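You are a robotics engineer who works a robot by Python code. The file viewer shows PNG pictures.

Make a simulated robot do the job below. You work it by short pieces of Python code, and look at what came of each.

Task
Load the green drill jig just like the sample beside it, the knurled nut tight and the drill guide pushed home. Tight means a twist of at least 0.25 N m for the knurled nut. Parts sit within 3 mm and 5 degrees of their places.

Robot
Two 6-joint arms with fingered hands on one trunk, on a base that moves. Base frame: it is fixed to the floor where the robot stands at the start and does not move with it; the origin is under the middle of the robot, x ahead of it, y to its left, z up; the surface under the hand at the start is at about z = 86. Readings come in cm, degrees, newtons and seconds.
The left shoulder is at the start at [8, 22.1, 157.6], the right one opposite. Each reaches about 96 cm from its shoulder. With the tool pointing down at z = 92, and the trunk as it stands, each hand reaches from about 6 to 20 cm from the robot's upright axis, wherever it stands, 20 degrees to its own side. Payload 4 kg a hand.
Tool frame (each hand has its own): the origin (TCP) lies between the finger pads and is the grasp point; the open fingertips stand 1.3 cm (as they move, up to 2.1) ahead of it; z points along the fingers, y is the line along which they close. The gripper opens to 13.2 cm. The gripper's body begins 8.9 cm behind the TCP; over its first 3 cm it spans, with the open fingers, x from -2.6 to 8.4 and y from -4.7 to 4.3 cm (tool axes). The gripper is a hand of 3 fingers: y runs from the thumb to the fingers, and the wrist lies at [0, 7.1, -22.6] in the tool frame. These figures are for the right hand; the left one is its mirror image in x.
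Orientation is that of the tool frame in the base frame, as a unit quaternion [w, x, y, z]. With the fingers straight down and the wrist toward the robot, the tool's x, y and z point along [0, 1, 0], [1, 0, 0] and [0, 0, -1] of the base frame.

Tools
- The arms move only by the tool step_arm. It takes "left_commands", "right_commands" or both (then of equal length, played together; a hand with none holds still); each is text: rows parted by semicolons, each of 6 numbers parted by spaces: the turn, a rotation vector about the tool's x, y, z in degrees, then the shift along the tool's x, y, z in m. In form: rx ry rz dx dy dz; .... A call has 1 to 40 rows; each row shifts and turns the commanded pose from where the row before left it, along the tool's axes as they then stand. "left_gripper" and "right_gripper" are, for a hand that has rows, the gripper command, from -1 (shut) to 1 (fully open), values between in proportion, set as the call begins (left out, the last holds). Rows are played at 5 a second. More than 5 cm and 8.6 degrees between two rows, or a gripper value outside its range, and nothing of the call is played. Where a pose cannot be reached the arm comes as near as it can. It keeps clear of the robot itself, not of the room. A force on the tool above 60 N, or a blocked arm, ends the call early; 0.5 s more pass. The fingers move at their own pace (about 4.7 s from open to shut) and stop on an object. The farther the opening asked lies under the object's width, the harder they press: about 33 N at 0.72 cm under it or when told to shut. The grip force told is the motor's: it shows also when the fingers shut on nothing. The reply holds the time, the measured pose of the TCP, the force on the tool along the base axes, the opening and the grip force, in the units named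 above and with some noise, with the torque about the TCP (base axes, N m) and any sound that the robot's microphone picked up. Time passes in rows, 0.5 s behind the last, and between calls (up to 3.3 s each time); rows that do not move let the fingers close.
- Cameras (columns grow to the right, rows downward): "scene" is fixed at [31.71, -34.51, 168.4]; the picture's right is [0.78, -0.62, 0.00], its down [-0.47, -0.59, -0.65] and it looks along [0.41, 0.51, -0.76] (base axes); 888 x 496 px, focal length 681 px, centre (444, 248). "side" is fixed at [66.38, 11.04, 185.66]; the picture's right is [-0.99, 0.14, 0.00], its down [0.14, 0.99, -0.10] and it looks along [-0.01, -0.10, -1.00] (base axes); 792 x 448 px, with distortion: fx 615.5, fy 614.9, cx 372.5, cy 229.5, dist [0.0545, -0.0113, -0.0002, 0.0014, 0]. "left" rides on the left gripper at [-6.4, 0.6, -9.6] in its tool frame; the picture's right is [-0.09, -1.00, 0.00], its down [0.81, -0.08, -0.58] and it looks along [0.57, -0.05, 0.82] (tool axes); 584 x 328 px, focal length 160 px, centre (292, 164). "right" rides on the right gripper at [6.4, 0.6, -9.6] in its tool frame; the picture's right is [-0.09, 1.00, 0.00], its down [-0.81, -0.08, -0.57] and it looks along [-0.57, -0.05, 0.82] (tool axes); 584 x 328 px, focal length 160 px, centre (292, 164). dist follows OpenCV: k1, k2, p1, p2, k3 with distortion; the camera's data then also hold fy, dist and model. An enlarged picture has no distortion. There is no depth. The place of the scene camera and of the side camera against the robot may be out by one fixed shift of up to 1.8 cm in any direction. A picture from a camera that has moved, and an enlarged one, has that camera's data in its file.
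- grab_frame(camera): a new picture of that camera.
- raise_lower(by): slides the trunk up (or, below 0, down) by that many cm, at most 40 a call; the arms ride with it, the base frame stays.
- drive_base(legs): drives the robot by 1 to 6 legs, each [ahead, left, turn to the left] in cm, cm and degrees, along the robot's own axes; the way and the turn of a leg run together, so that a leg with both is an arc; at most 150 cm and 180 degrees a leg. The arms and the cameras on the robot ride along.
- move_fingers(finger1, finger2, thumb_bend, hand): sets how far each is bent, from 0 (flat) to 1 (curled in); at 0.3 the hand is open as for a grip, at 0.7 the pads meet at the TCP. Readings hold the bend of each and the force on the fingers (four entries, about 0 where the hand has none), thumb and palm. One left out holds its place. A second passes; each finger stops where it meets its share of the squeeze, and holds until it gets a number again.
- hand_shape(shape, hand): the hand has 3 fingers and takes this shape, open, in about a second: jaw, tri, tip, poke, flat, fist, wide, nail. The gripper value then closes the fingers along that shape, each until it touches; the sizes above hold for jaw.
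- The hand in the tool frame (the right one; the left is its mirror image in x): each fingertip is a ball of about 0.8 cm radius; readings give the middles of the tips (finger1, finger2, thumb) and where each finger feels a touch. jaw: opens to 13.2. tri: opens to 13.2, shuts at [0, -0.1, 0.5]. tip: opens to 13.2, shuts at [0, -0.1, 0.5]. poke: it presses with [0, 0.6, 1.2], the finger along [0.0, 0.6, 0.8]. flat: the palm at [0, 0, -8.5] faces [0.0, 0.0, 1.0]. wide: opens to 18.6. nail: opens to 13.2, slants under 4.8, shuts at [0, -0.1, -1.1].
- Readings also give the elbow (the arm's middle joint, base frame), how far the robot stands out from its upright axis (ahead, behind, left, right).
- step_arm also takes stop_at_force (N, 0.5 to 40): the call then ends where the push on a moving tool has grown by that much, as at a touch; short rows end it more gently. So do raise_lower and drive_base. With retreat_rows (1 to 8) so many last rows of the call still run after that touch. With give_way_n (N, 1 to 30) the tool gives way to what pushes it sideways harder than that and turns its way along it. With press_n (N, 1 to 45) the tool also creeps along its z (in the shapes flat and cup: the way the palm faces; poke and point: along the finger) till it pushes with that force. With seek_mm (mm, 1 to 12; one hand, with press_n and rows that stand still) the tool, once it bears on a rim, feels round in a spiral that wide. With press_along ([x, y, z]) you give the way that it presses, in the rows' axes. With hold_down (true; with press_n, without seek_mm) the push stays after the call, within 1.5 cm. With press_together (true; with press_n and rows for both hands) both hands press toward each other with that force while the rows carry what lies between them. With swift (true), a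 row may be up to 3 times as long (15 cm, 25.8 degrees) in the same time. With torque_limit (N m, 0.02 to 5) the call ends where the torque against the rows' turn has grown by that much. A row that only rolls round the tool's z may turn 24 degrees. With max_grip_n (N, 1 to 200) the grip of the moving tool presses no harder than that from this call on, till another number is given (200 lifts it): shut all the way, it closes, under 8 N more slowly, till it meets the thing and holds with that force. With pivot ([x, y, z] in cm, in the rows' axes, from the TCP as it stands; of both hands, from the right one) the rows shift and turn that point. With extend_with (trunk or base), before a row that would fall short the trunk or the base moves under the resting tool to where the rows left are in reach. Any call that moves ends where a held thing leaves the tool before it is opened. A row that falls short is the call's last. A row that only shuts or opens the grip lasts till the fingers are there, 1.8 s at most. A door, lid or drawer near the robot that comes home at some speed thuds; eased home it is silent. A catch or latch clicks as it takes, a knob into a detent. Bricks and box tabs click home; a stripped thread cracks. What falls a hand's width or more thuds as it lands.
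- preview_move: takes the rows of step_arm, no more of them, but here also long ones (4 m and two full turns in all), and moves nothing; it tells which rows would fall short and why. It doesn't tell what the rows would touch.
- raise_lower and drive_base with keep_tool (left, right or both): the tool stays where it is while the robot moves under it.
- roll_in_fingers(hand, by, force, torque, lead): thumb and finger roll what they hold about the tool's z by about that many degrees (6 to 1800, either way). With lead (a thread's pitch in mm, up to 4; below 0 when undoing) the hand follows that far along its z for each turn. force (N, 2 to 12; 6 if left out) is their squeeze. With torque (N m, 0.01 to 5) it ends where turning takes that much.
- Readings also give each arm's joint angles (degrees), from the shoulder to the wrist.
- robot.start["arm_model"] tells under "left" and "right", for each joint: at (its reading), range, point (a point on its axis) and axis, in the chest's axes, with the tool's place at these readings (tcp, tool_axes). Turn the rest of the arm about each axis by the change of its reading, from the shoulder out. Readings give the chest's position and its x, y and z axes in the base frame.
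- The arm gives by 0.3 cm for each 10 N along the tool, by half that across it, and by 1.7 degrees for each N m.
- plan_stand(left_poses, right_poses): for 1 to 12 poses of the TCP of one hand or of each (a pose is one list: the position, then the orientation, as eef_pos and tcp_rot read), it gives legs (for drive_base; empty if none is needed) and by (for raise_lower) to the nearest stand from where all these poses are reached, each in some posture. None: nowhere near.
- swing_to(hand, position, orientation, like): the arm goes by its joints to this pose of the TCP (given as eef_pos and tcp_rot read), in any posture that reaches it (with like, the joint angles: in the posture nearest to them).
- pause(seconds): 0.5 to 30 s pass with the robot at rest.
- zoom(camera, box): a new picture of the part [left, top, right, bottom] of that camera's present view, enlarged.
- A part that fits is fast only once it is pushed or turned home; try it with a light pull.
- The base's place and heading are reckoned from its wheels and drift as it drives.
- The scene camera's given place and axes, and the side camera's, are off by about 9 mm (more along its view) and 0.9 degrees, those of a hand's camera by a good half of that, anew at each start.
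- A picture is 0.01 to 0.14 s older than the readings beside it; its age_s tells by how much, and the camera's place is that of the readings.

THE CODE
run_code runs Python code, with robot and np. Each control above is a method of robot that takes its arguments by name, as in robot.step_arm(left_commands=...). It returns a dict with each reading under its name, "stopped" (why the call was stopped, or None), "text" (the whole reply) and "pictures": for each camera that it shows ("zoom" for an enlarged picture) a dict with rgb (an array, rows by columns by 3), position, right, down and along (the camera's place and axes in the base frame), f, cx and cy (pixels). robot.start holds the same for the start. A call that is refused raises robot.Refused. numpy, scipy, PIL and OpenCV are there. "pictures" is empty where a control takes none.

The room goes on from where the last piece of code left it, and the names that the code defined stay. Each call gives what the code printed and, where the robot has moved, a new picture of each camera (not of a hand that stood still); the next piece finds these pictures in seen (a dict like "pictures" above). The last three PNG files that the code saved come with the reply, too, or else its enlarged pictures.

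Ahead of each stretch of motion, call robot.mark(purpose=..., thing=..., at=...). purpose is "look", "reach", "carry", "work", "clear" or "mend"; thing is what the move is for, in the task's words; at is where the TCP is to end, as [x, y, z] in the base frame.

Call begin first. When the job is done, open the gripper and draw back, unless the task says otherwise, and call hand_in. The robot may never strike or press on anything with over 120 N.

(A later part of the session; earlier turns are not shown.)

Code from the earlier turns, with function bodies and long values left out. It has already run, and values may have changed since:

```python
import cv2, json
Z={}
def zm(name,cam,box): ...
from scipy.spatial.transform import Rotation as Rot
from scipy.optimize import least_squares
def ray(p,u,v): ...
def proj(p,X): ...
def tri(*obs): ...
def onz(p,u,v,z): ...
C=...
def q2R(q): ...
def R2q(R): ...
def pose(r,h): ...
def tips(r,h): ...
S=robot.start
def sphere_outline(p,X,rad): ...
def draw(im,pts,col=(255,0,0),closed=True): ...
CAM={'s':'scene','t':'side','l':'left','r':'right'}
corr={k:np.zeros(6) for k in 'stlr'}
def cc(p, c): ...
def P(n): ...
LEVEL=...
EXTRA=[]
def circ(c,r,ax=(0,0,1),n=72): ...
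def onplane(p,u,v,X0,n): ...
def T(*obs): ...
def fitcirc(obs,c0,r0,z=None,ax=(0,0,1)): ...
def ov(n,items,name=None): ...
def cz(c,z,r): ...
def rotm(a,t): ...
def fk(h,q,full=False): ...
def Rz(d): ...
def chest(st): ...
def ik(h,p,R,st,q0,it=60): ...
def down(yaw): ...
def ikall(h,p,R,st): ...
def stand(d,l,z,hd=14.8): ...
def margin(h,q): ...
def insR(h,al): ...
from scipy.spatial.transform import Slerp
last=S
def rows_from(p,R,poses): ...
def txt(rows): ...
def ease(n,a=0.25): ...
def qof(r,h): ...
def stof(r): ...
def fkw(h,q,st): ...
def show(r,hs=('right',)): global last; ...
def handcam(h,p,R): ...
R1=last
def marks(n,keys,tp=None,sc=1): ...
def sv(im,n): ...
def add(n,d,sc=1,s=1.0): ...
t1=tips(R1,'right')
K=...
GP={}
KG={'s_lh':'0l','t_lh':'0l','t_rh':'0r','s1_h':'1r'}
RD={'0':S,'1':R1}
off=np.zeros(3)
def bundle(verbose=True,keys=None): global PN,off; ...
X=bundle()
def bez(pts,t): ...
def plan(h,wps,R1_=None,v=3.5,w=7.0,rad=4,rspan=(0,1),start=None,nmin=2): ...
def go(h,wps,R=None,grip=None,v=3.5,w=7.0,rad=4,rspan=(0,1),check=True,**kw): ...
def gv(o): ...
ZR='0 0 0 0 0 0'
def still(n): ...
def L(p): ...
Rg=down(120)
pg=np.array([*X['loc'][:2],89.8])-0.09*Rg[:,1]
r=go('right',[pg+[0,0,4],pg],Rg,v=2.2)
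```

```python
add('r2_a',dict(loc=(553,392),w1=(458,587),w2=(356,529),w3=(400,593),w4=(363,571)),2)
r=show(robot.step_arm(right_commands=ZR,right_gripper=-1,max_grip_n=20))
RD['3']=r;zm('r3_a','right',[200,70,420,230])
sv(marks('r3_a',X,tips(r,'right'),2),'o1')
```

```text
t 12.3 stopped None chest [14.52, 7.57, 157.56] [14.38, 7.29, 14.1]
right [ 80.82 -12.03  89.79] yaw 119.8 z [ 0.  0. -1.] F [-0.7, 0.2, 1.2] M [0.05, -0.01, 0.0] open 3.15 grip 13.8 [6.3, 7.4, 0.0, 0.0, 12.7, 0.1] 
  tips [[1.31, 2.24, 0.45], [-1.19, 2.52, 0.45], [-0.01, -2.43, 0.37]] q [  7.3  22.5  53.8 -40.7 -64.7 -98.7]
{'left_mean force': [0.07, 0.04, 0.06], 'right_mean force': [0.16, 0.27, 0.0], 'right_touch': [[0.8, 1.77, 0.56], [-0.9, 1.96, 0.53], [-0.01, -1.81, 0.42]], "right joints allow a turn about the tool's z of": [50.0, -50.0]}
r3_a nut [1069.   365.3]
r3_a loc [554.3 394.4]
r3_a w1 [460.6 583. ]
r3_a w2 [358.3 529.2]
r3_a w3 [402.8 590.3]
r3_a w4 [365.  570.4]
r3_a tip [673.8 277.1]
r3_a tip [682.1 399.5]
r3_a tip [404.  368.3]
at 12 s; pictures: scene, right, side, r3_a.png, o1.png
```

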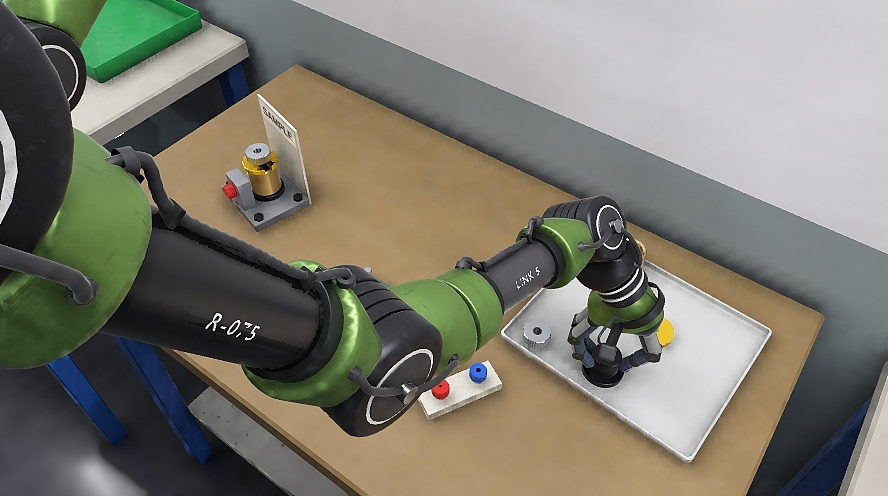

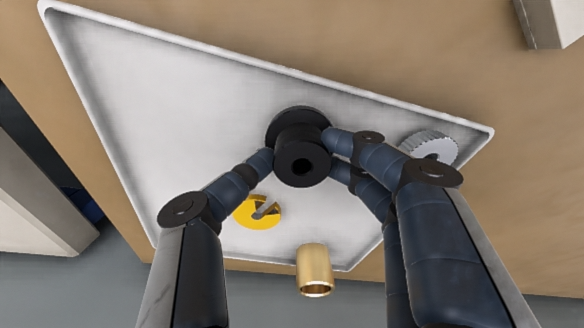

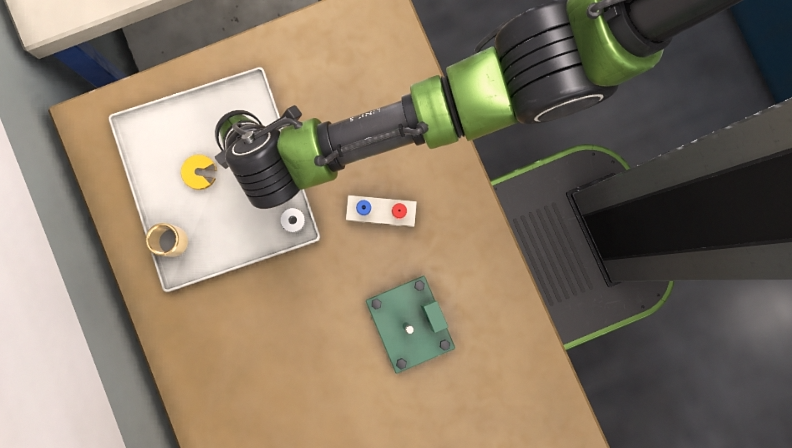

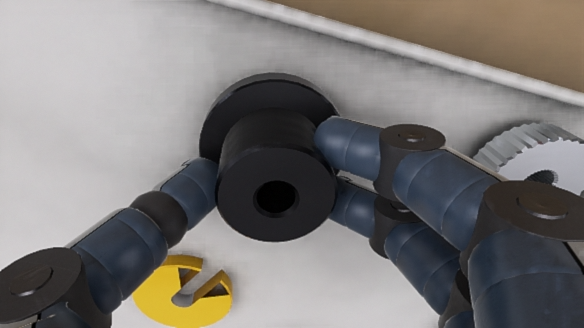

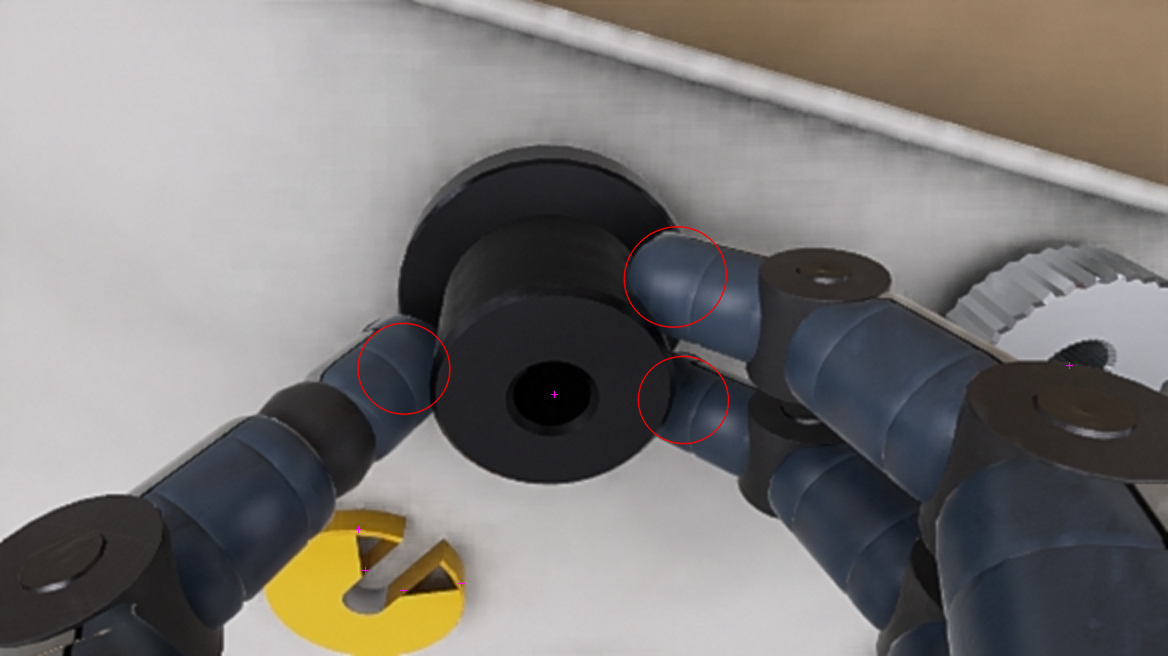

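```python
robot.mark(purpose='carry',thing='black locator',at=L([*X['stud'][:2],90.8]))
p,R=pose(last,'right')
r=go('right',[p+[0,0,7],[69.5,11,100.4],[66.2,16.0,100.3]],down(118),v=3.5,rad=4)
RD['4']=r;zm('r4_a','right',[200,20,440,200]);zm('s4_h','scene',[315,205,445,315]);zm('l4_a','left',[255,210,345,285])
sv(marks('r4_a',X,tips(r,'right'),2),'o1');sv(marks('s4_h',X,tips(r,'right')),'o2');sv(marks('l4_a',X,None,2),'o3')
```

```text
t 16.0 stopped None chest [14.37, 7.73, 157.61] [14.38, 7.29, 14.1]
right [ 66.06  15.7  100.4 ] yaw 118.1 z [ 0.    -0.002 -1.   ] F [0.4, 0.2, -4.7] M [0.03, -0.03, -0.01] open 3.1 grip 20.0 [9.3, 10.2, 0.0, 0.0, 18.9, 0.1] 
  tips [[1.31, 2.24, 0.45], [-1.19, 2.52, 0.45], [0.01, -2.28, 0.3]] q [ -29.7   16.9   79.9  -40.1 -105.2  -82.3]
{'right_touch': [[0.89, 1.79, 0.54], [-0.87, 1.93, 0.5], [0.04, -1.71, 0.29]], "right joints allow a turn about the tool's z of": [20.0, -90.0]}
r4_a A [691.7 332.5]
r4_a B [780.6  82.2]
r4_a C [442.   16.3]
r4_a D [419.8 290.3]
r4_a stud [619.8 271.3]
r4_a blk3 [553.4  75.6]
r4_a blk4 [730.2 107.5]
r4_a pl1 [702.4 366.9]
r4_a pl2 [828.8  33.9]
r4_a pl4 [387.2 318.7]
r4_a tip [619.4 426.6]
r4_a tip [627.5 535.5]
r4_a tip [387.4 507.7]
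s4_h A [349.3 311.5]
s4_h B [200.7 454.1]
s4_h D [582.5 452.9]
s4_h stud [388.1 292.6]
s4_h blk1 [227.1 425.2]
s4_h blk2 [329.4 490. ]
s4_h blk3 [374.9 443.9]
s4_h blk4 [272.8 380.9]
s4_h pl1 [352.1 283. ]
s4_h pl2 [149.3 476. ]
s4_h pl4 [636.9 455. ]
s4_h tip [423.6 170.8]
s4_h tip [451.6 111.5]
s4_h tip [578.3 181. ]
l4_a A [457.4 173.3]
l4_a B [366.4 325.9]
l4_a C [552.9 405.9]
l4_a D [638.2 259.7]
l4_a stud [573.3 389.5]
l4_a red [754.7 550.8]
l4_a blue [851.2 473.5]
l4_a nut [988.1 266. ]
l4_a loc [1166.8  348.7]
l4_a blk1 [437.9 451.2]
l4_a blk2 [521.6 484.4]
l4_a blk3 [548.8 438. ]
l4_a blk4 [465.6 403.8]
l4_a r1 [668.1 521. ]
l4_a r2 [704.5 579.4]
l4_a r3 [885.8 434. ]
l4_a r4 [853.3 375.9]
l4_a pl1 [448.8 127.3]
l4_a pl2 [324.2 334.4]
l4_a pl3 [553.8 430.8]
l4_a pl4 [667.8 234.8]
at 16 s; pictures: scene, right, side, o1.png, o2.png, o3.png
```

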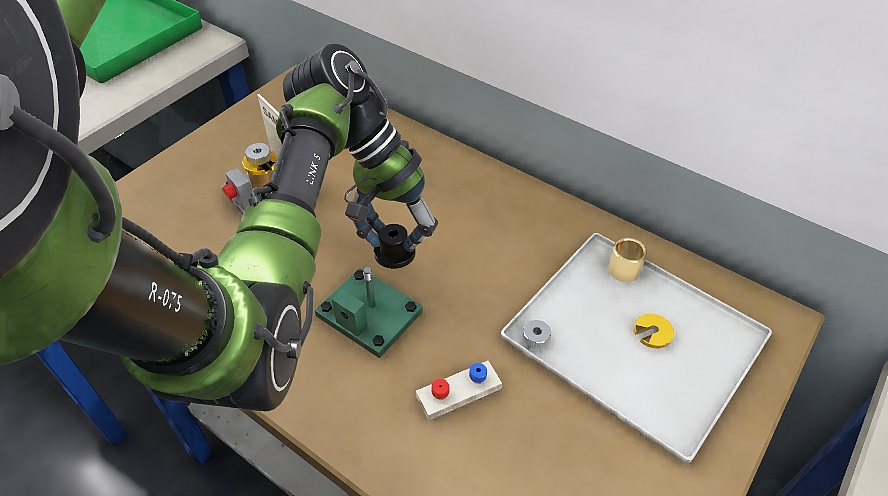

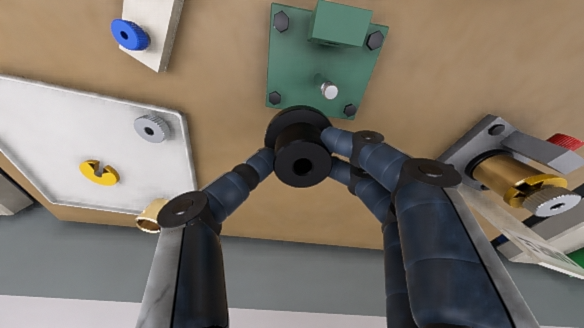

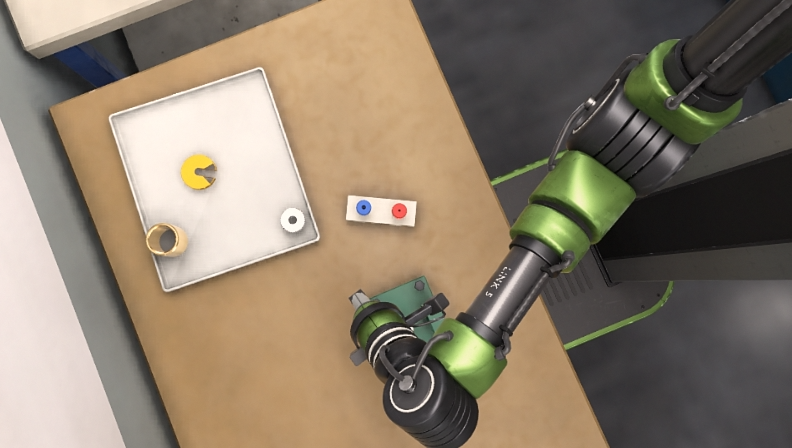

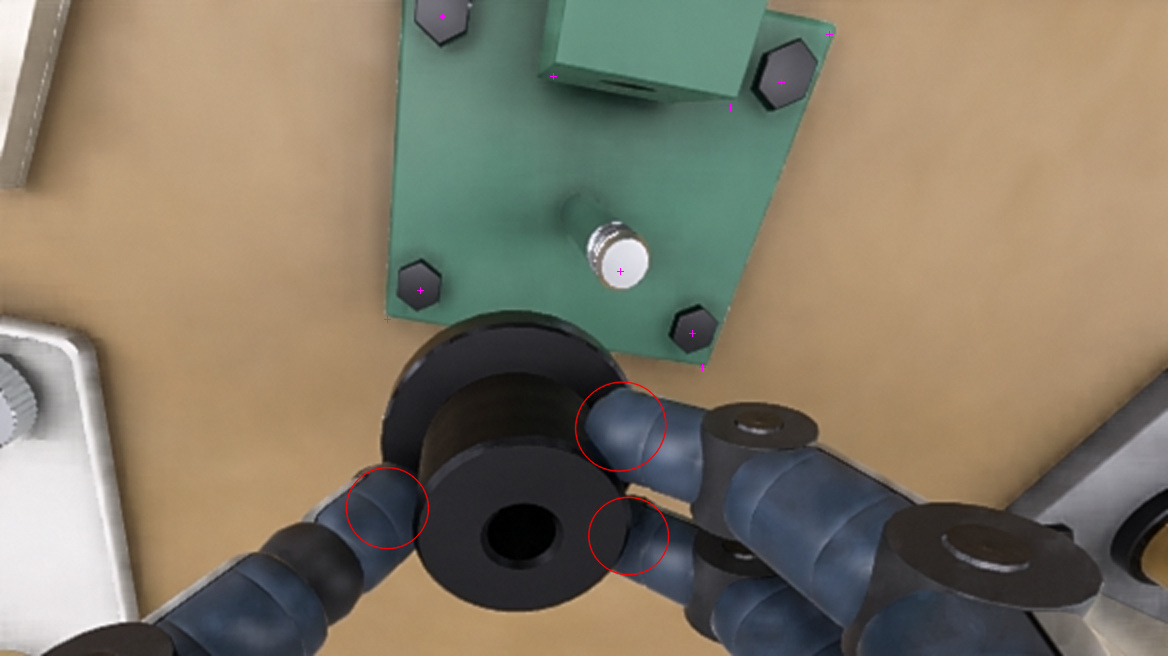

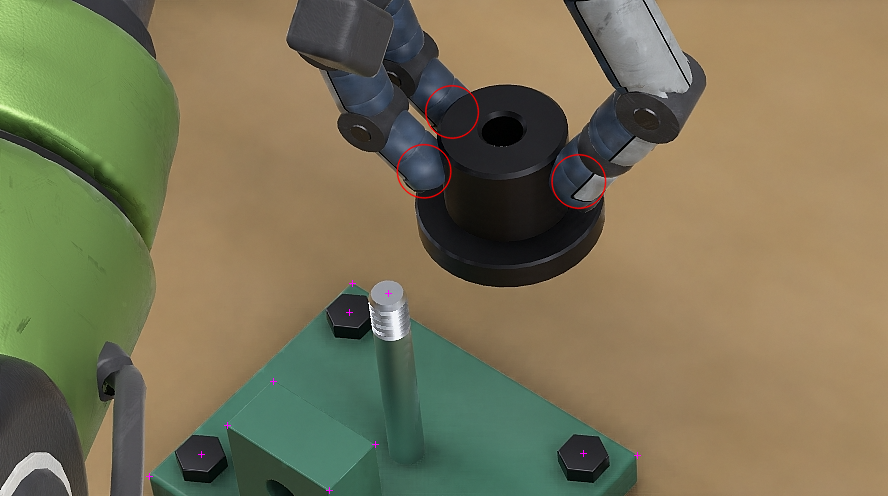

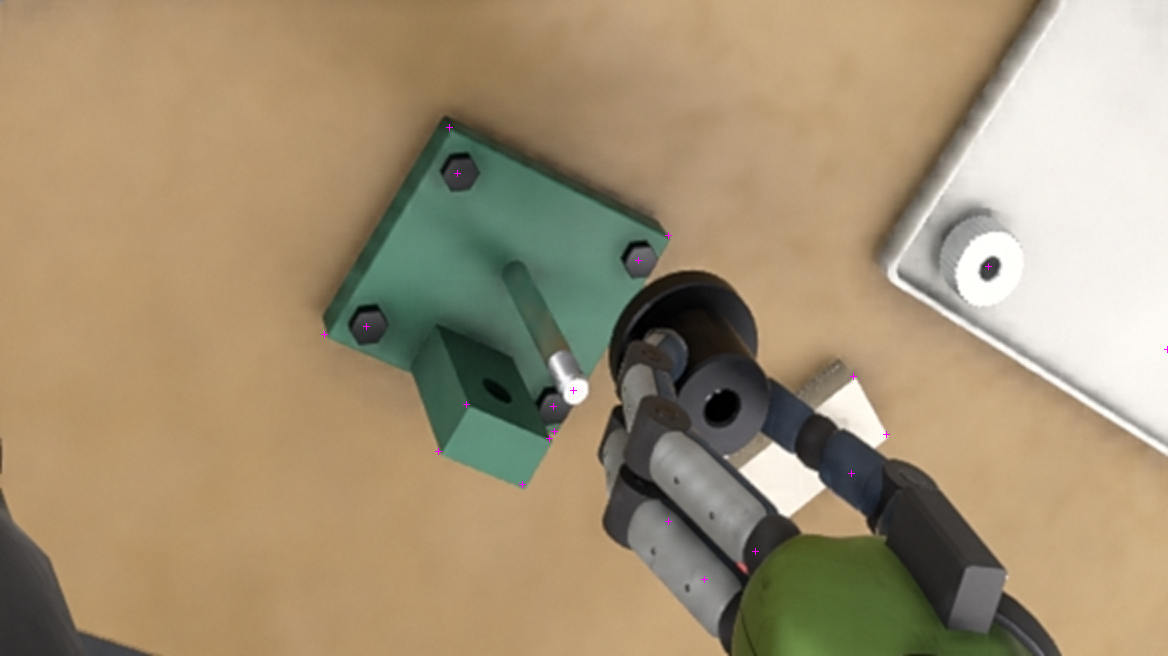

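```python
add('r4_a',dict(A=(694,330),B=(787,75),D=(419,286),stud=(624,263),blk3=(556,65),blk4=(737,97),h4=(522,535)),2)
add('s4_h',dict(h4=(503.5,128),stud=(387.5,292.5)))
add('l4_a',dict(h4=(721,407),stud=(575.5,391),A=(461,174),B=(369,326),D=(640,260),nut=(990,267)),2)
X=bundle(keys=['stud','h4','loc','nut','brass','red'])
p4,R4=pose(RD['4'],'right');print('in tool',R4.T@(X['h4']-p4), 'at grasp',pose(RD['3'],'right')[1].T@(X['loc']-pose(RD['3'],'right')[0]))
h=X['h4'];it=[cz(h,h[2]-.1,1.97),cz(h,h[2]-3.08,2.9),cz(h,h[2]-3.9,2.9)]
ov('s4_h',it,'o1.png');sv(cv2.resize(ov('r4_a',it),None,fx=2,fy=2),'o2');sv(cv2.resize(ov('l4_a',it),None,fx=2,fy=2),'o3')
print(X['stud']-X['h4'])
```

```text
s [ 1.136  0.077 -1.279  0.258  0.71   0.372] [0.233 0.28  0.126 0.165 0.137 0.083]
t [-0.899 -0.902  0.302 -0.255  0.543  0.276] [0.383 0.429 0.129 0.25  0.227 0.104]
l [-0.54   0.234 -0.406 -0.372 -0.444 -0.022] [0.085 0.074 0.082 0.125 0.146 0.118]
r [-0.398 -0.036  0.614 -0.104 -0.158 -0.472] [0.064 0.066 0.088 0.206 0.17  0.142]
off [-0.511 -0.142 -0.058]
stud [61.901 16.802 95.835] sd [0.063 0.066 0.089]
red [60.407 -1.136 89.985] sd [0.068 0.07  0.094]
nut [77.268 -2.251 88.349] sd [0.073 0.072 0.106]
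loc [ 80.768 -11.834  90.492] sd [0.08  0.07  0.117]
brass [96.898 -1.781 91.275] sd [0.094 0.082 0.125]
h4 [ 66.103  16.047 101.104] sd [0.066 0.068 0.09 ]
cost 34.715155221528576 [('K', 'r_a', [3.1, -3.9]), ('K', 'r_a', [-0.1, -3.6]), ('K', 'r_b', [-18.3, -10.5]), ('K', 'l_a', [3.1, -2.8]), ('K', 'l_b', [2.1, 3.4]), ('K', 's_lh', [1.7, 4.9]), ('K', 't_lh', [-3.9, -2.5]), ('K', 't_rh', [0.7, 4.4]), ('K', 'r1_a', [2.9, 5.2]), ('K', 's1_h', [-0.9, -5.6])]
in tool [-0.201  0.284 -0.705] at grasp [-0.052  0.196 -0.702]
[-4.202  0.755 -5.269]
at 16 s; pictures: o1.png, o2.png, o3.png
```

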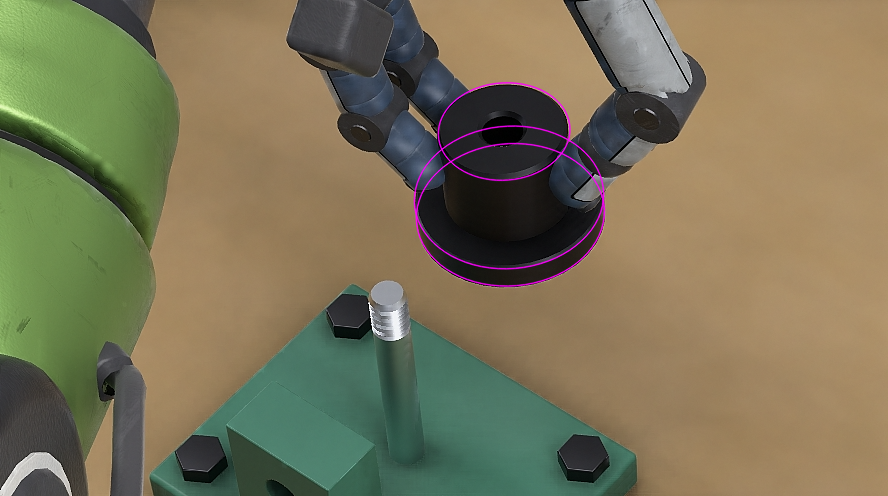

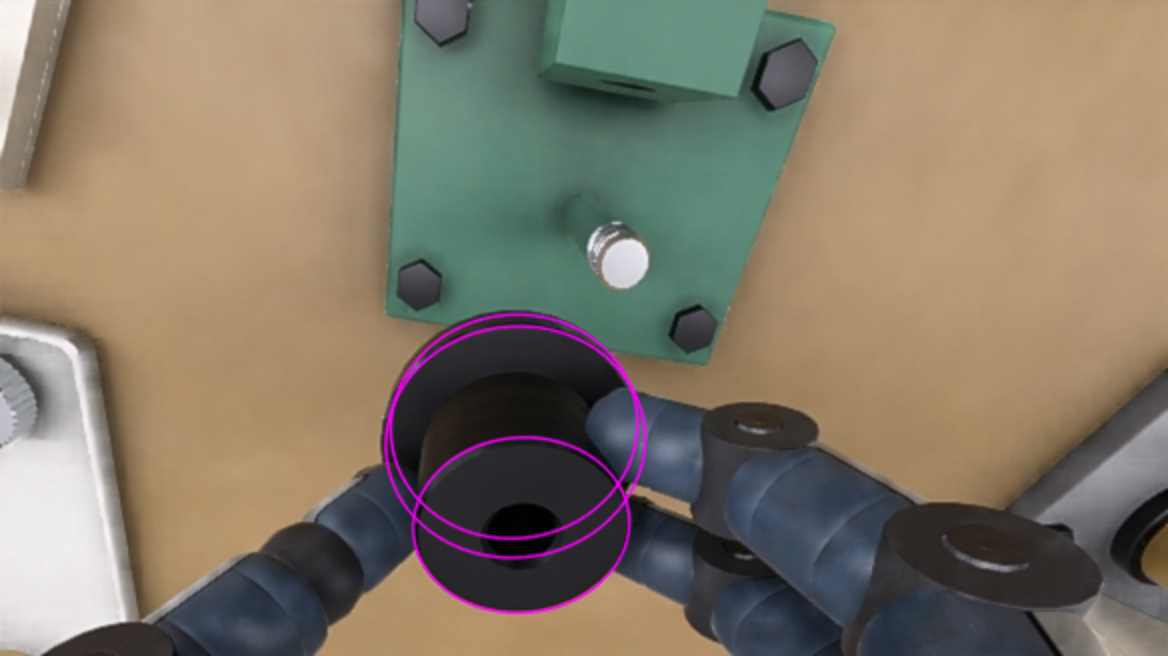

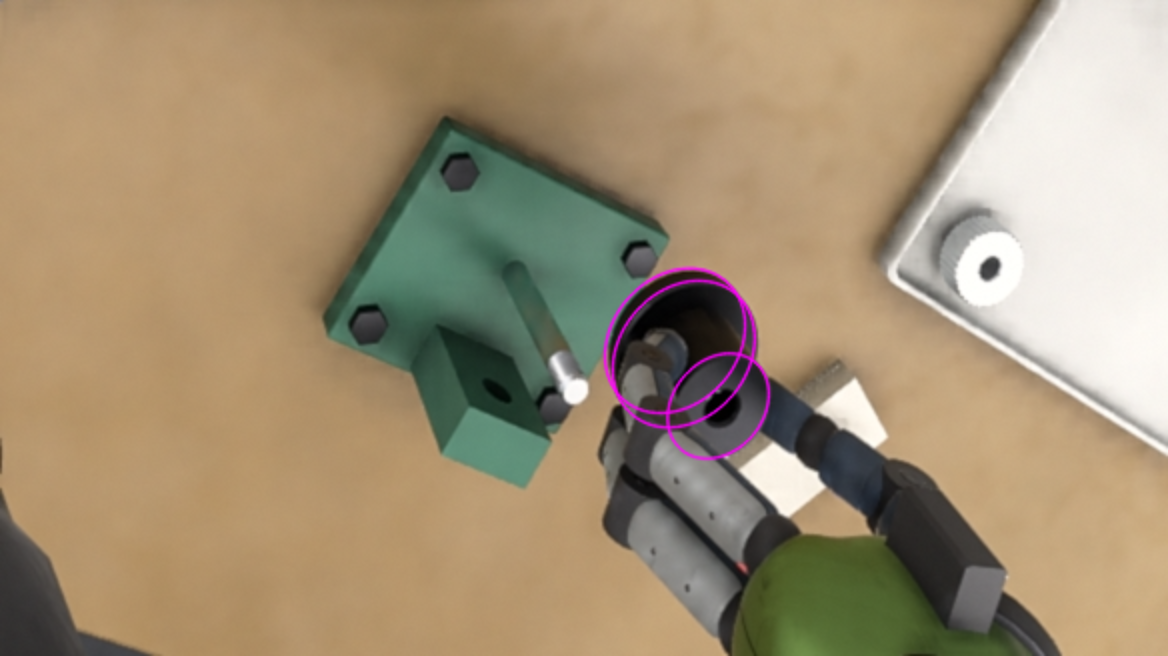

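```python
p,R=pose(last,'right');d=X['stud']-X['h4']
tgt=p+[d[0],d[1]+0.03,-0.9]
r=go('right',[tgt+[0,0,0.6],tgt],None,v=1.5,rad=1)
RD['5']=r;zm('r5_a','right',[200,40,440,200]);zm('s5_h','scene',[315,215,445,325]);zm('l5_a','left',[255,210,345,285])
h=X['stud']+[0,0,5.27-0.9];it=[cz(h,h[2]-.1,1.97),cz(h,h[2]-3.08,2.9),cz(h,h[2],.7)]
ov('s5_h',it,'o1.png');sv(cv2.resize(ov('r5_a',it),None,fx=2,fy=2),'o2');sv(cv2.resize(ov('l5_a',it),None,fx=2,fy=2),'o3');print(tgt)
```

```text
t 17.3 stopped None chest [14.35, 7.73, 157.61] [14.38, 7.29, 14.1]
right [61.98 16.73 99.67] yaw 118.1 z [ 0.001 -0.004 -1.   ] F [0.7, 0.4, -5.0] M [0.0, -0.02, 0.02] open 3.1 grip 19.9 [9.5, 10.2, 0.0, 0.0, 18.9, 0.0] 
  tips [[1.31, 2.24, 0.45], [-1.19, 2.52, 0.45], [0.01, -2.28, 0.3]] q [ -34.    13.2   83.6  -39.7 -107.9  -78.9]
{'right_touch': [[0.93, 1.82, 0.53], [-0.99, 1.86, 0.47], [0.03, -1.85, 0.26]], "right joints allow a turn about the tool's z of": [10.0, -90.0]}
[61.858 16.485 99.5  ]
at 17 s; pictures: scene, right, side, o1.png, o2.png, o3.png
```

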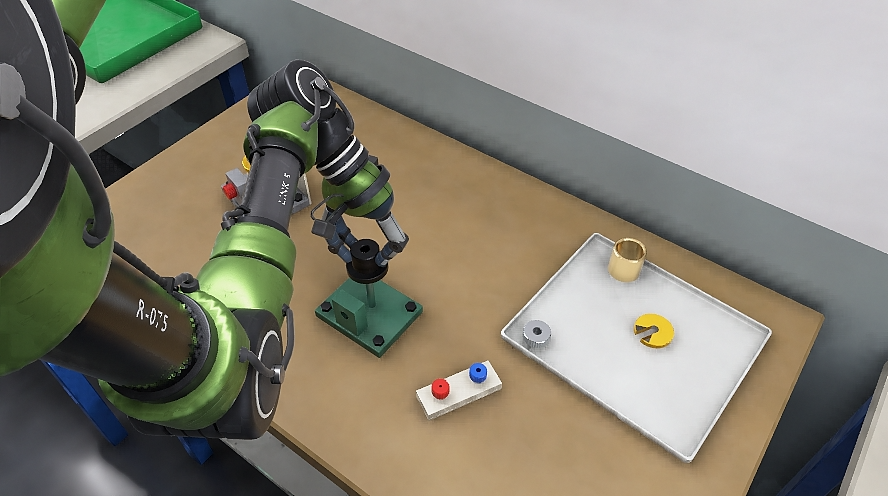

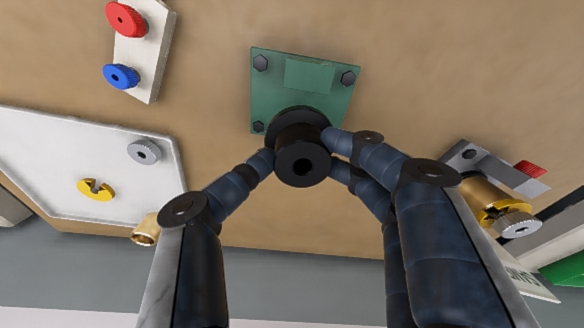

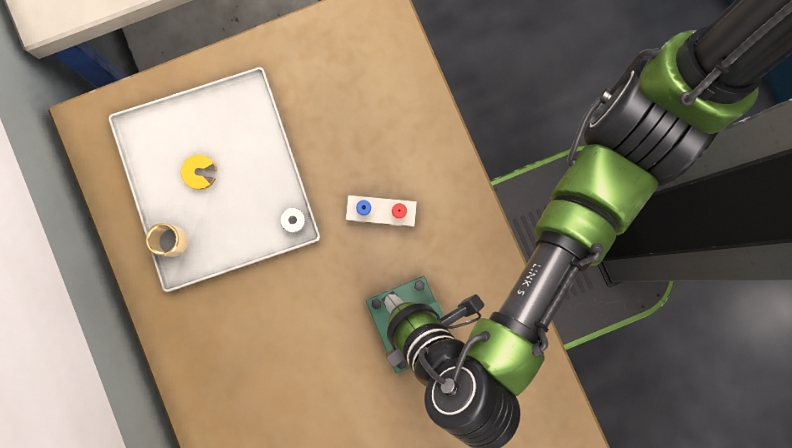

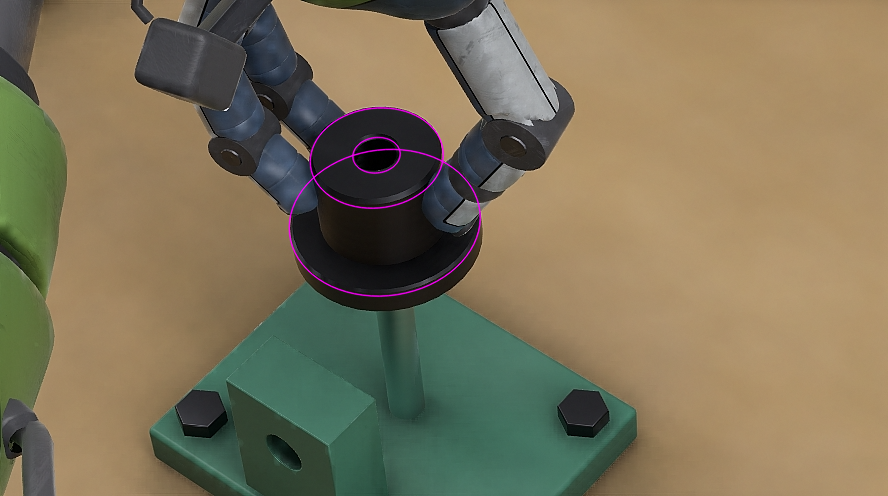

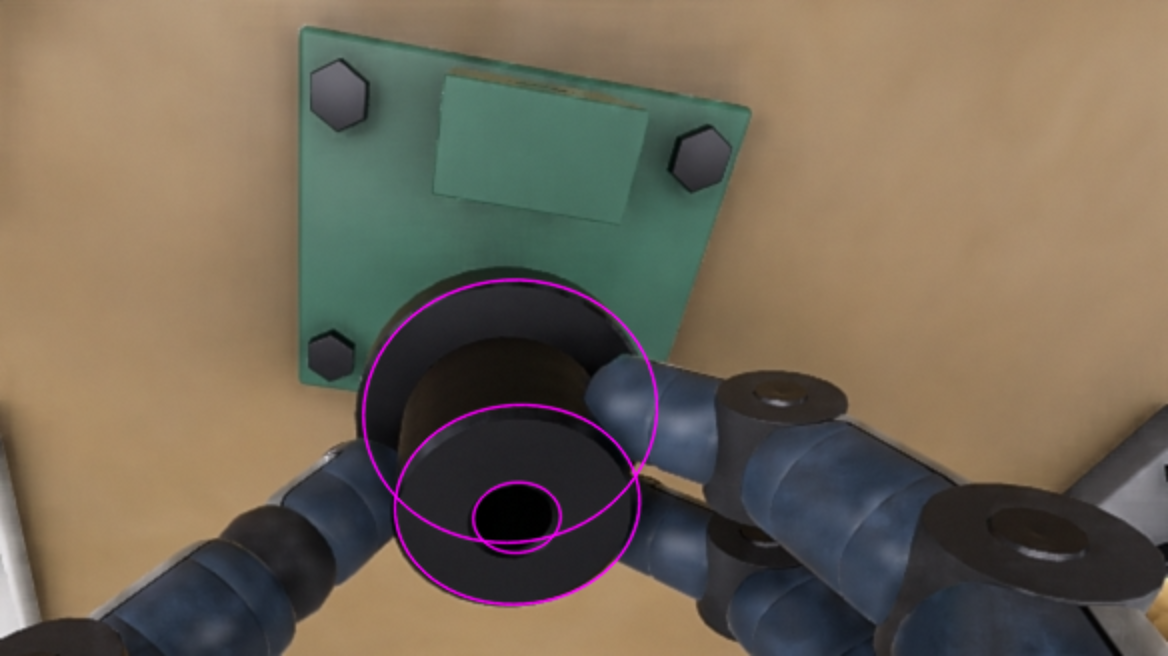

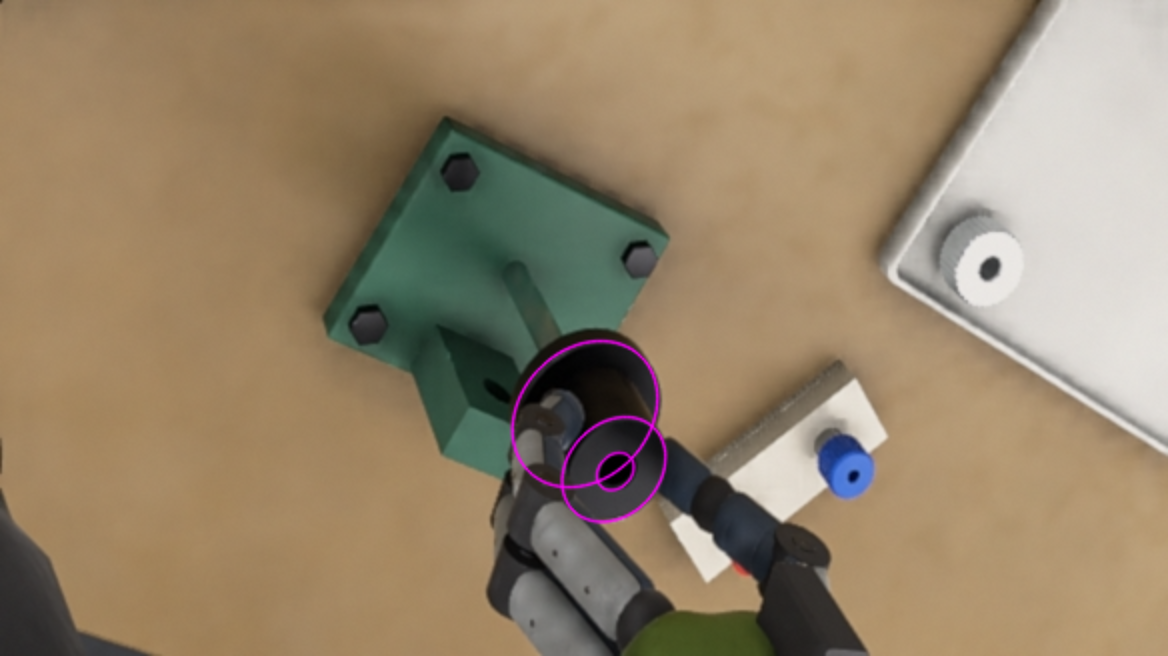

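```python
p,R=pose(last,'right')
r=go('right',[p+[0,0,-9.2]],None,v=0.55,stop_at_force=9)
RD['6']=r;zm('r6_a','right',[170,20,470,220]);zm('s6_h','scene',[305,240,445,365]);zm('l6_a','left',[255,210,345,285])
h=X['stud'].copy();h[2]=91.45;it=[cz(h,h[2]-.1,1.97),cz(h,h[2]-3.08,2.9),cz(h,87.5,2.9)]
ov('s6_h',it,'o1.png');sv(cv2.resize(ov('r6_a',it),None,fx=2,fy=2),'o2');sv(cv2.resize(ov('l6_a',it),None,fx=2,fy=2),'o3')
```

```text
t 22.2 stopped stopped in row 21 (right hand): the force on the tool changed by as much as was asked; the commanded pose now lies on the row's line, as far along as the tool got chest [14.34, 7.73, 157.6] [14.38, 7.29, 14.1]
right [61.94 16.72 90.91] yaw 118.1 z [ 0.    -0.002 -1.   ] F [-1.1, -0.2, -1.2] M [0.07, 0.02, -0.01] open 3.1 grip 20.1 [9.4, 10.1, 0.0, 0.0, 18.9, 0.0] 
  tips [[1.31, 2.24, 0.45], [-1.19, 2.28, 0.47], [0.04, -2.43, 0.41]] q [-34.   15.1  66.7 -37.6 -96.1 -69.4]
{'right_touch': [[0.83, 1.75, 0.5], [-0.93, 1.93, 0.51], [-0.02, -1.82, 0.42]], "right joints allow a turn about the tool's z of": [60.0, -90.0], 'stopped in row 21 (right hand)': "the force on the tool changed by as much as was asked; the commanded pose now lies on the row's line, as far along as the tool got"}
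at 22 s; pictures: scene, right, side, o1.png, o2.png, o3.png
```

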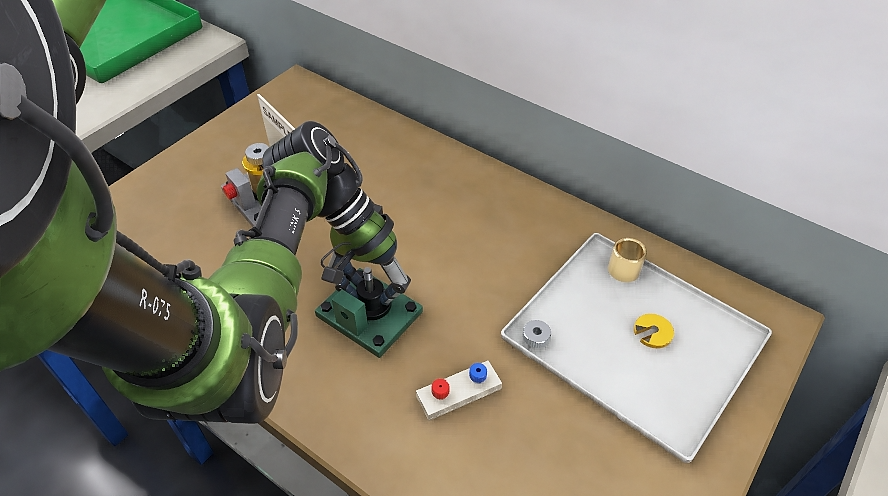

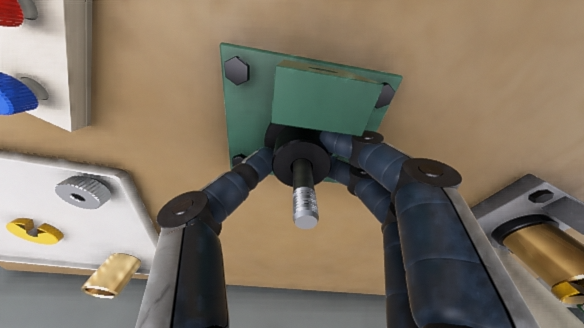

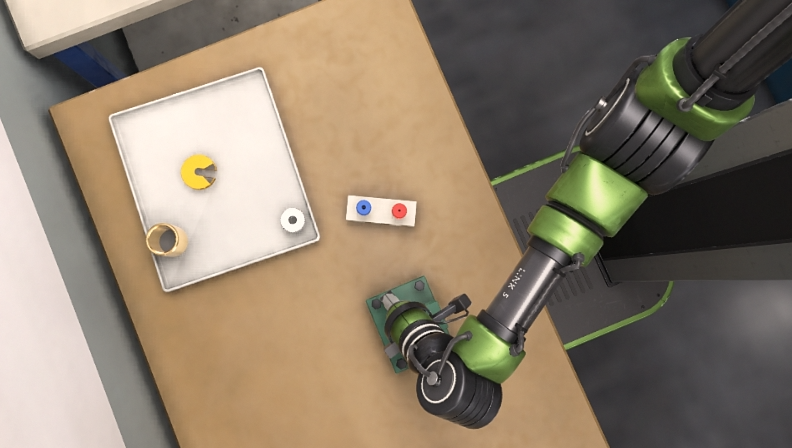

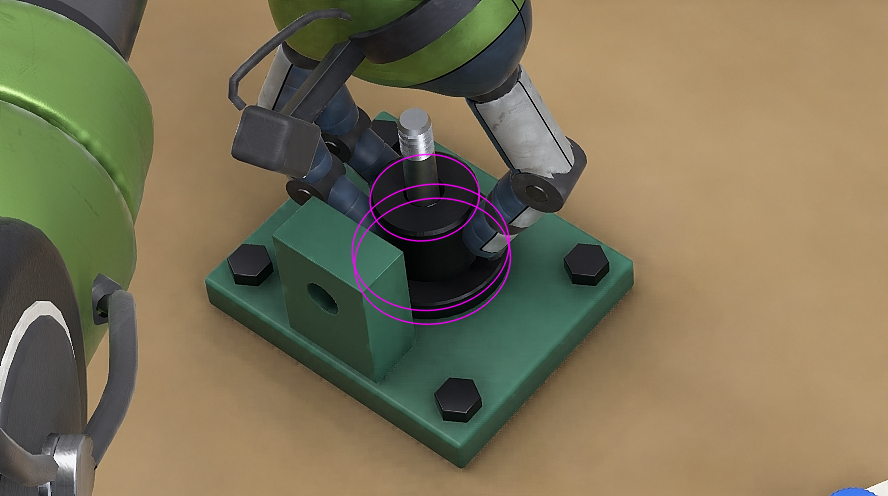

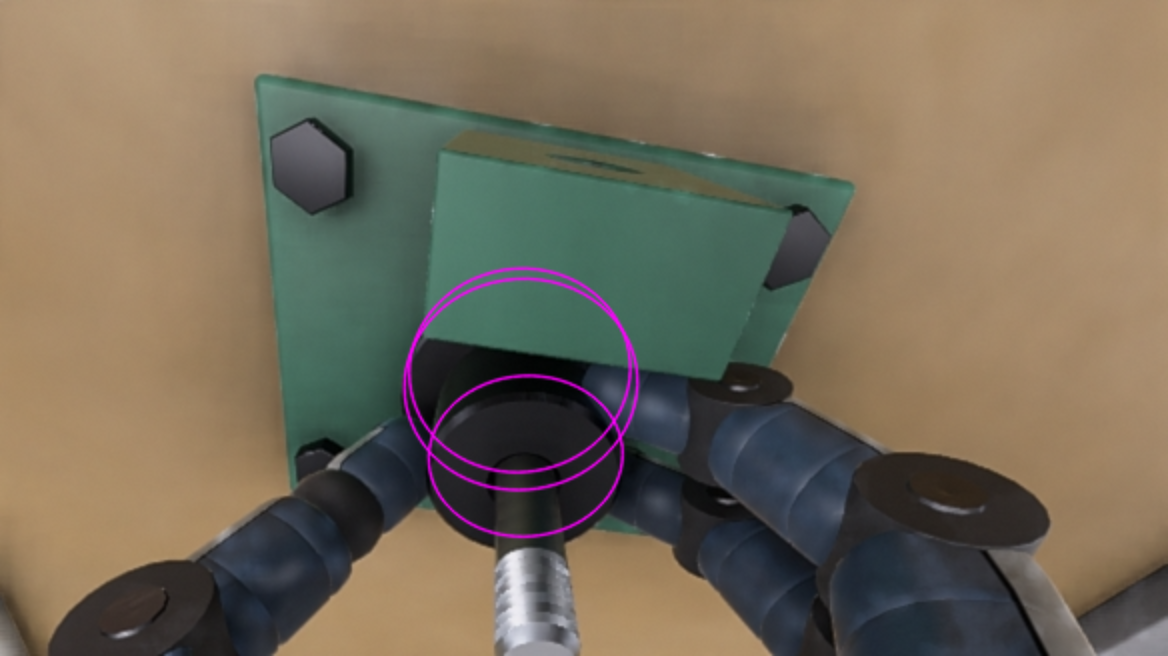

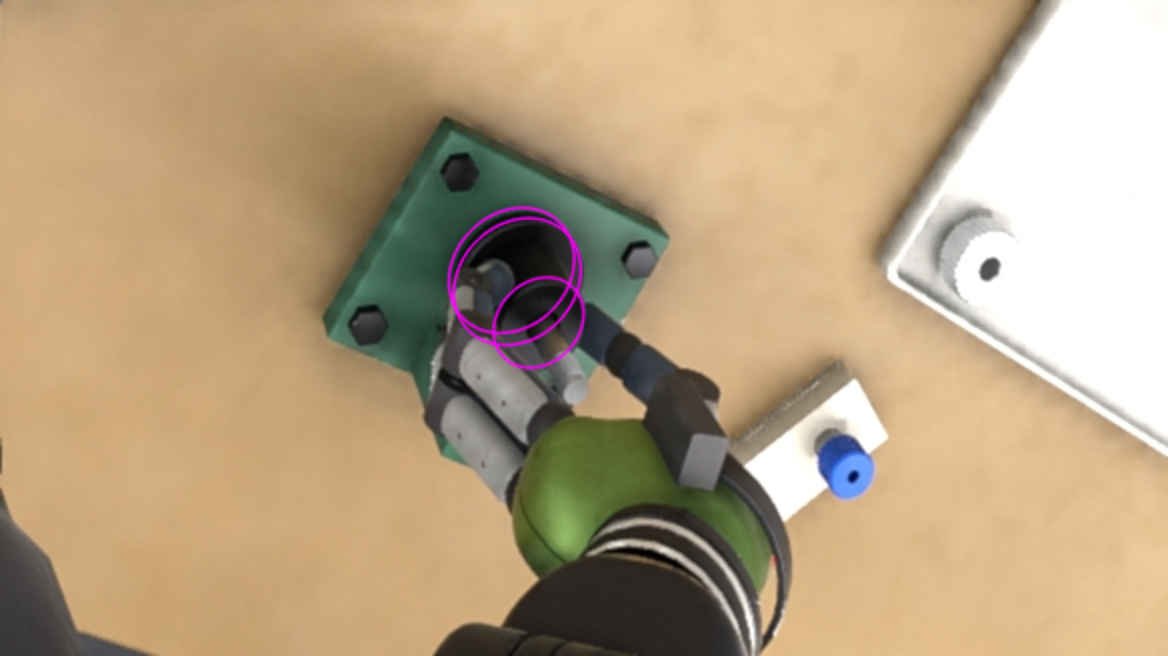

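```python
st=stof(last)
for dz in (-14,-16,-18,-20):
  for yw in (140,150):
    q,e=ik('right',[*X['brass'][:2],90.4],down(yw),[*st[:3],st[3]+dz],qof(last,'right'));print(dz,yw,q.round(),round(e,2))
p,R=pose(last,'right')
robot.mark(purpose='clear',thing='black locator',at=L(p+[0,0,9]))
r=show(robot.step_arm(right_commands=ZR,right_gripper=gv(8)))
```

```text
-14 140 [   1.   56.   19.  -38.  -55. -111.] 2.29
-14 150 [   2.   59.   12.  -37.  -46. -118.] 0.04
-16 140 [   1.   61.   12.  -40.  -53. -108.] 0.04
-16 150 [   2.   52.   29.  -32.  -54. -125.] 0.01
-18 140 [   1.   54.   28.  -36.  -61. -116.] 0.01
-18 150 [   2.   50.   36.  -30.  -59. -128.] 0.0
-20 140 [   1.   53.   35.  -34.  -65. -119.] 0.0
-20 150 [   2.   49.   41.  -29.  -62. -131.] 0.0
t 23.6 stopped None chest [14.33, 7.75, 157.61] [14.38, 7.29, 14.1]
right [61.85 16.67 91.07] yaw 118.1 z [ 0.    -0.002 -1.   ] F [0.4, 0.5, -0.5] M [0.01, -0.01, 0.01] open 7.83 grip 0.1 [0.0, 0.0, 0.0, 0.1, 0.0, 0.0] 
  tips [[1.16, 4.7, 0.47], [-1.2, 4.81, 0.51], [-0.08, -4.93, 0.35]] q [-34.   15.   66.6 -37.6 -96.  -69.3]
{'left_mean force': [-0.05, 0.0, -0.1], 'right_mean force': [-0.05, 0.2, -0.07], "right joints allow a turn about the tool's z of": [60.0, -90.0]}
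at 24 s; pictures: scene, right, side
```

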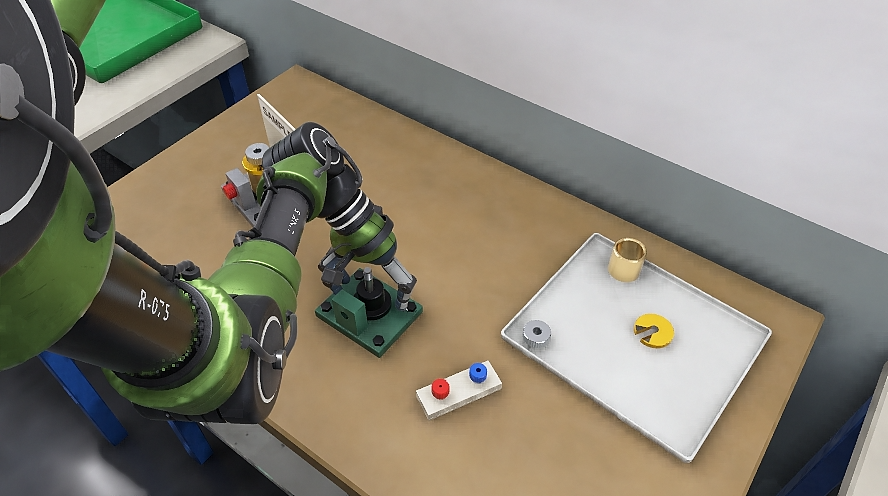

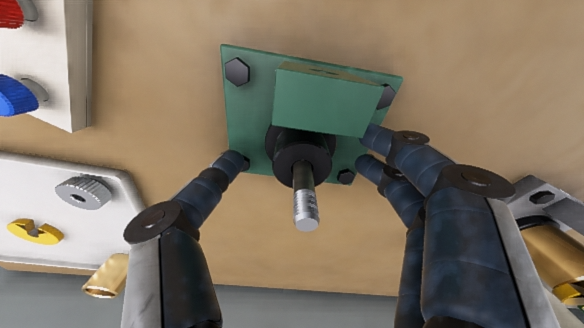

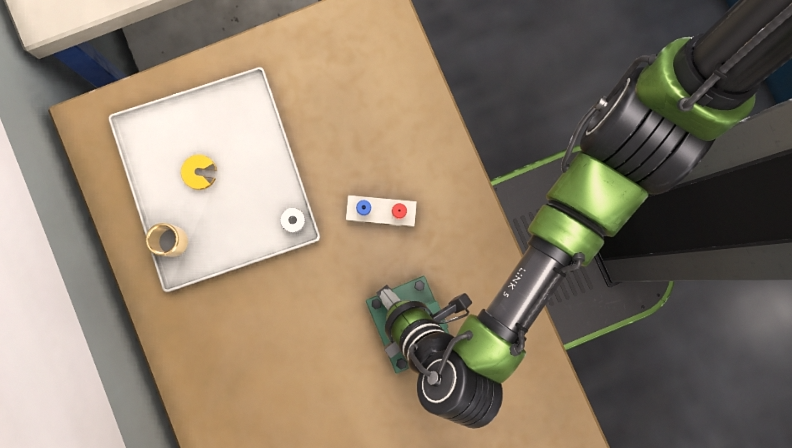

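```python
RD['7']=last;zm('r7_a','right',[170,20,470,245])
p,R=pose(last,'right');Rg=down(148);pg=np.array([*X['brass'][:2],90.4])-0.2*Rg[:,1]+0.08*Rg[:,0]
robot.mark(purpose='reach',thing='brass sleeve',at=L(pg))
r=go('right',[p+[0,0,9.5],pg+[0,0,4.5+17]],Rg,v=4.2,rad=3.5,rspan=(0.15,1))
r=show(robot.raise_lower(by=-17),('right','left'))
RD['8']=r;zm('r8_a','right',[130,0,470,220]);zm('s8_h','scene',[560,180,700,300]);zm('s8_j','scene',[300,250,440,370])
sv(marks('r8_a',X,tips(r,'right'),2),'o1');sv(marks('s8_h',X,tips(r,'right')),'o2');sv(marks('r7_a',X,None,2),'o3')
```

```text
t 27.9 stopped None chest [14.46, 7.73, 157.59] [14.38, 7.29, 14.1]
right [ 97.13  -1.89 111.64] yaw 148.1 z [-0.001 -0.003 -1.   ] F [0.6, 0.4, -0.4] M [0.03, 0.0, 0.03] open 7.87 grip 0.0 [0.0, 0.0, 0.0, 0.1, 0.0, 0.0] 
  tips [[1.19, 4.84, 0.41], [-1.2, 4.81, 0.51], [-0.08, -4.93, 0.35]] q [   1.9   48.7   45.6  -29.4  -66.2 -130.6]
{"right joints allow a turn about the tool's z of": [20.0, -30.0]}
t 30.6 stopped None chest [14.56, 7.65, 140.43] [14.38, 7.29, 14.1]
right [97.07 -1.93 94.71] yaw 148.1 z [-0.001 -0.003 -1.   ] F [-1.0, -0.3, -0.2] M [-0.03, 0.01, -0.01] open 7.87 grip 0.1 [0.0, 0.0, 0.1, 0.0, 0.0, 0.0] 
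  tips [[1.19, 4.84, 0.41], [-1.2, 4.81, 0.51], [-0.08, -4.93, 0.35]] q [   2.    48.6   45.8  -29.3  -66.3 -130.7]
left [ 76.35  51.81 115.05] yaw 132.9 z [ 0.52   0.188 -0.833] F [-0.7, 0.1, -0.1] M [-0.07, 0.04, 0.03] open 13.19 grip 0.1 [0.1, 0.0, 0.1, 0.0, 0.0, 0.1] 
  tips [[-1.17, 7.45, 0.62], [1.19, 7.41, 0.47], [-0.02, -7.51, 0.37]] q [ 12.4  29.9 106.6  40.5 -86.1 115.4]
r8_a brass [585.4 419.8]
r8_a tip [798.8 416.5]
r8_a tip [776.7 501.6]
r8_a tip [378.4 495.2]
s8_h brass [444.7 289.2]
s8_h tip [347.2 271.6]
s8_h tip [328.7 223.9]
s8_h tip [601. 219.]
r7_a A [664.5 457.2]
r7_a B [773.6 220.3]
r7_a C [345.2 147.1]
r7_a D [356.  418.6]
r7_a stud [551.5 592.8]
r7_a blk1 [780.8 188. ]
r7_a blk2 [467.5 134.5]
r7_a blk3 [452.8 297.4]
r7_a blk4 [716.8 333.9]
r7_a pl1 [676.7 478.2]
r7_a pl2 [833.4 162.3]
r7_a pl3 [295.6  64.4]
r7_a pl4 [327.7 435.4]
at 31 s; pictures: scene, right, left, side, o1.png, o2.png, o3.png
```

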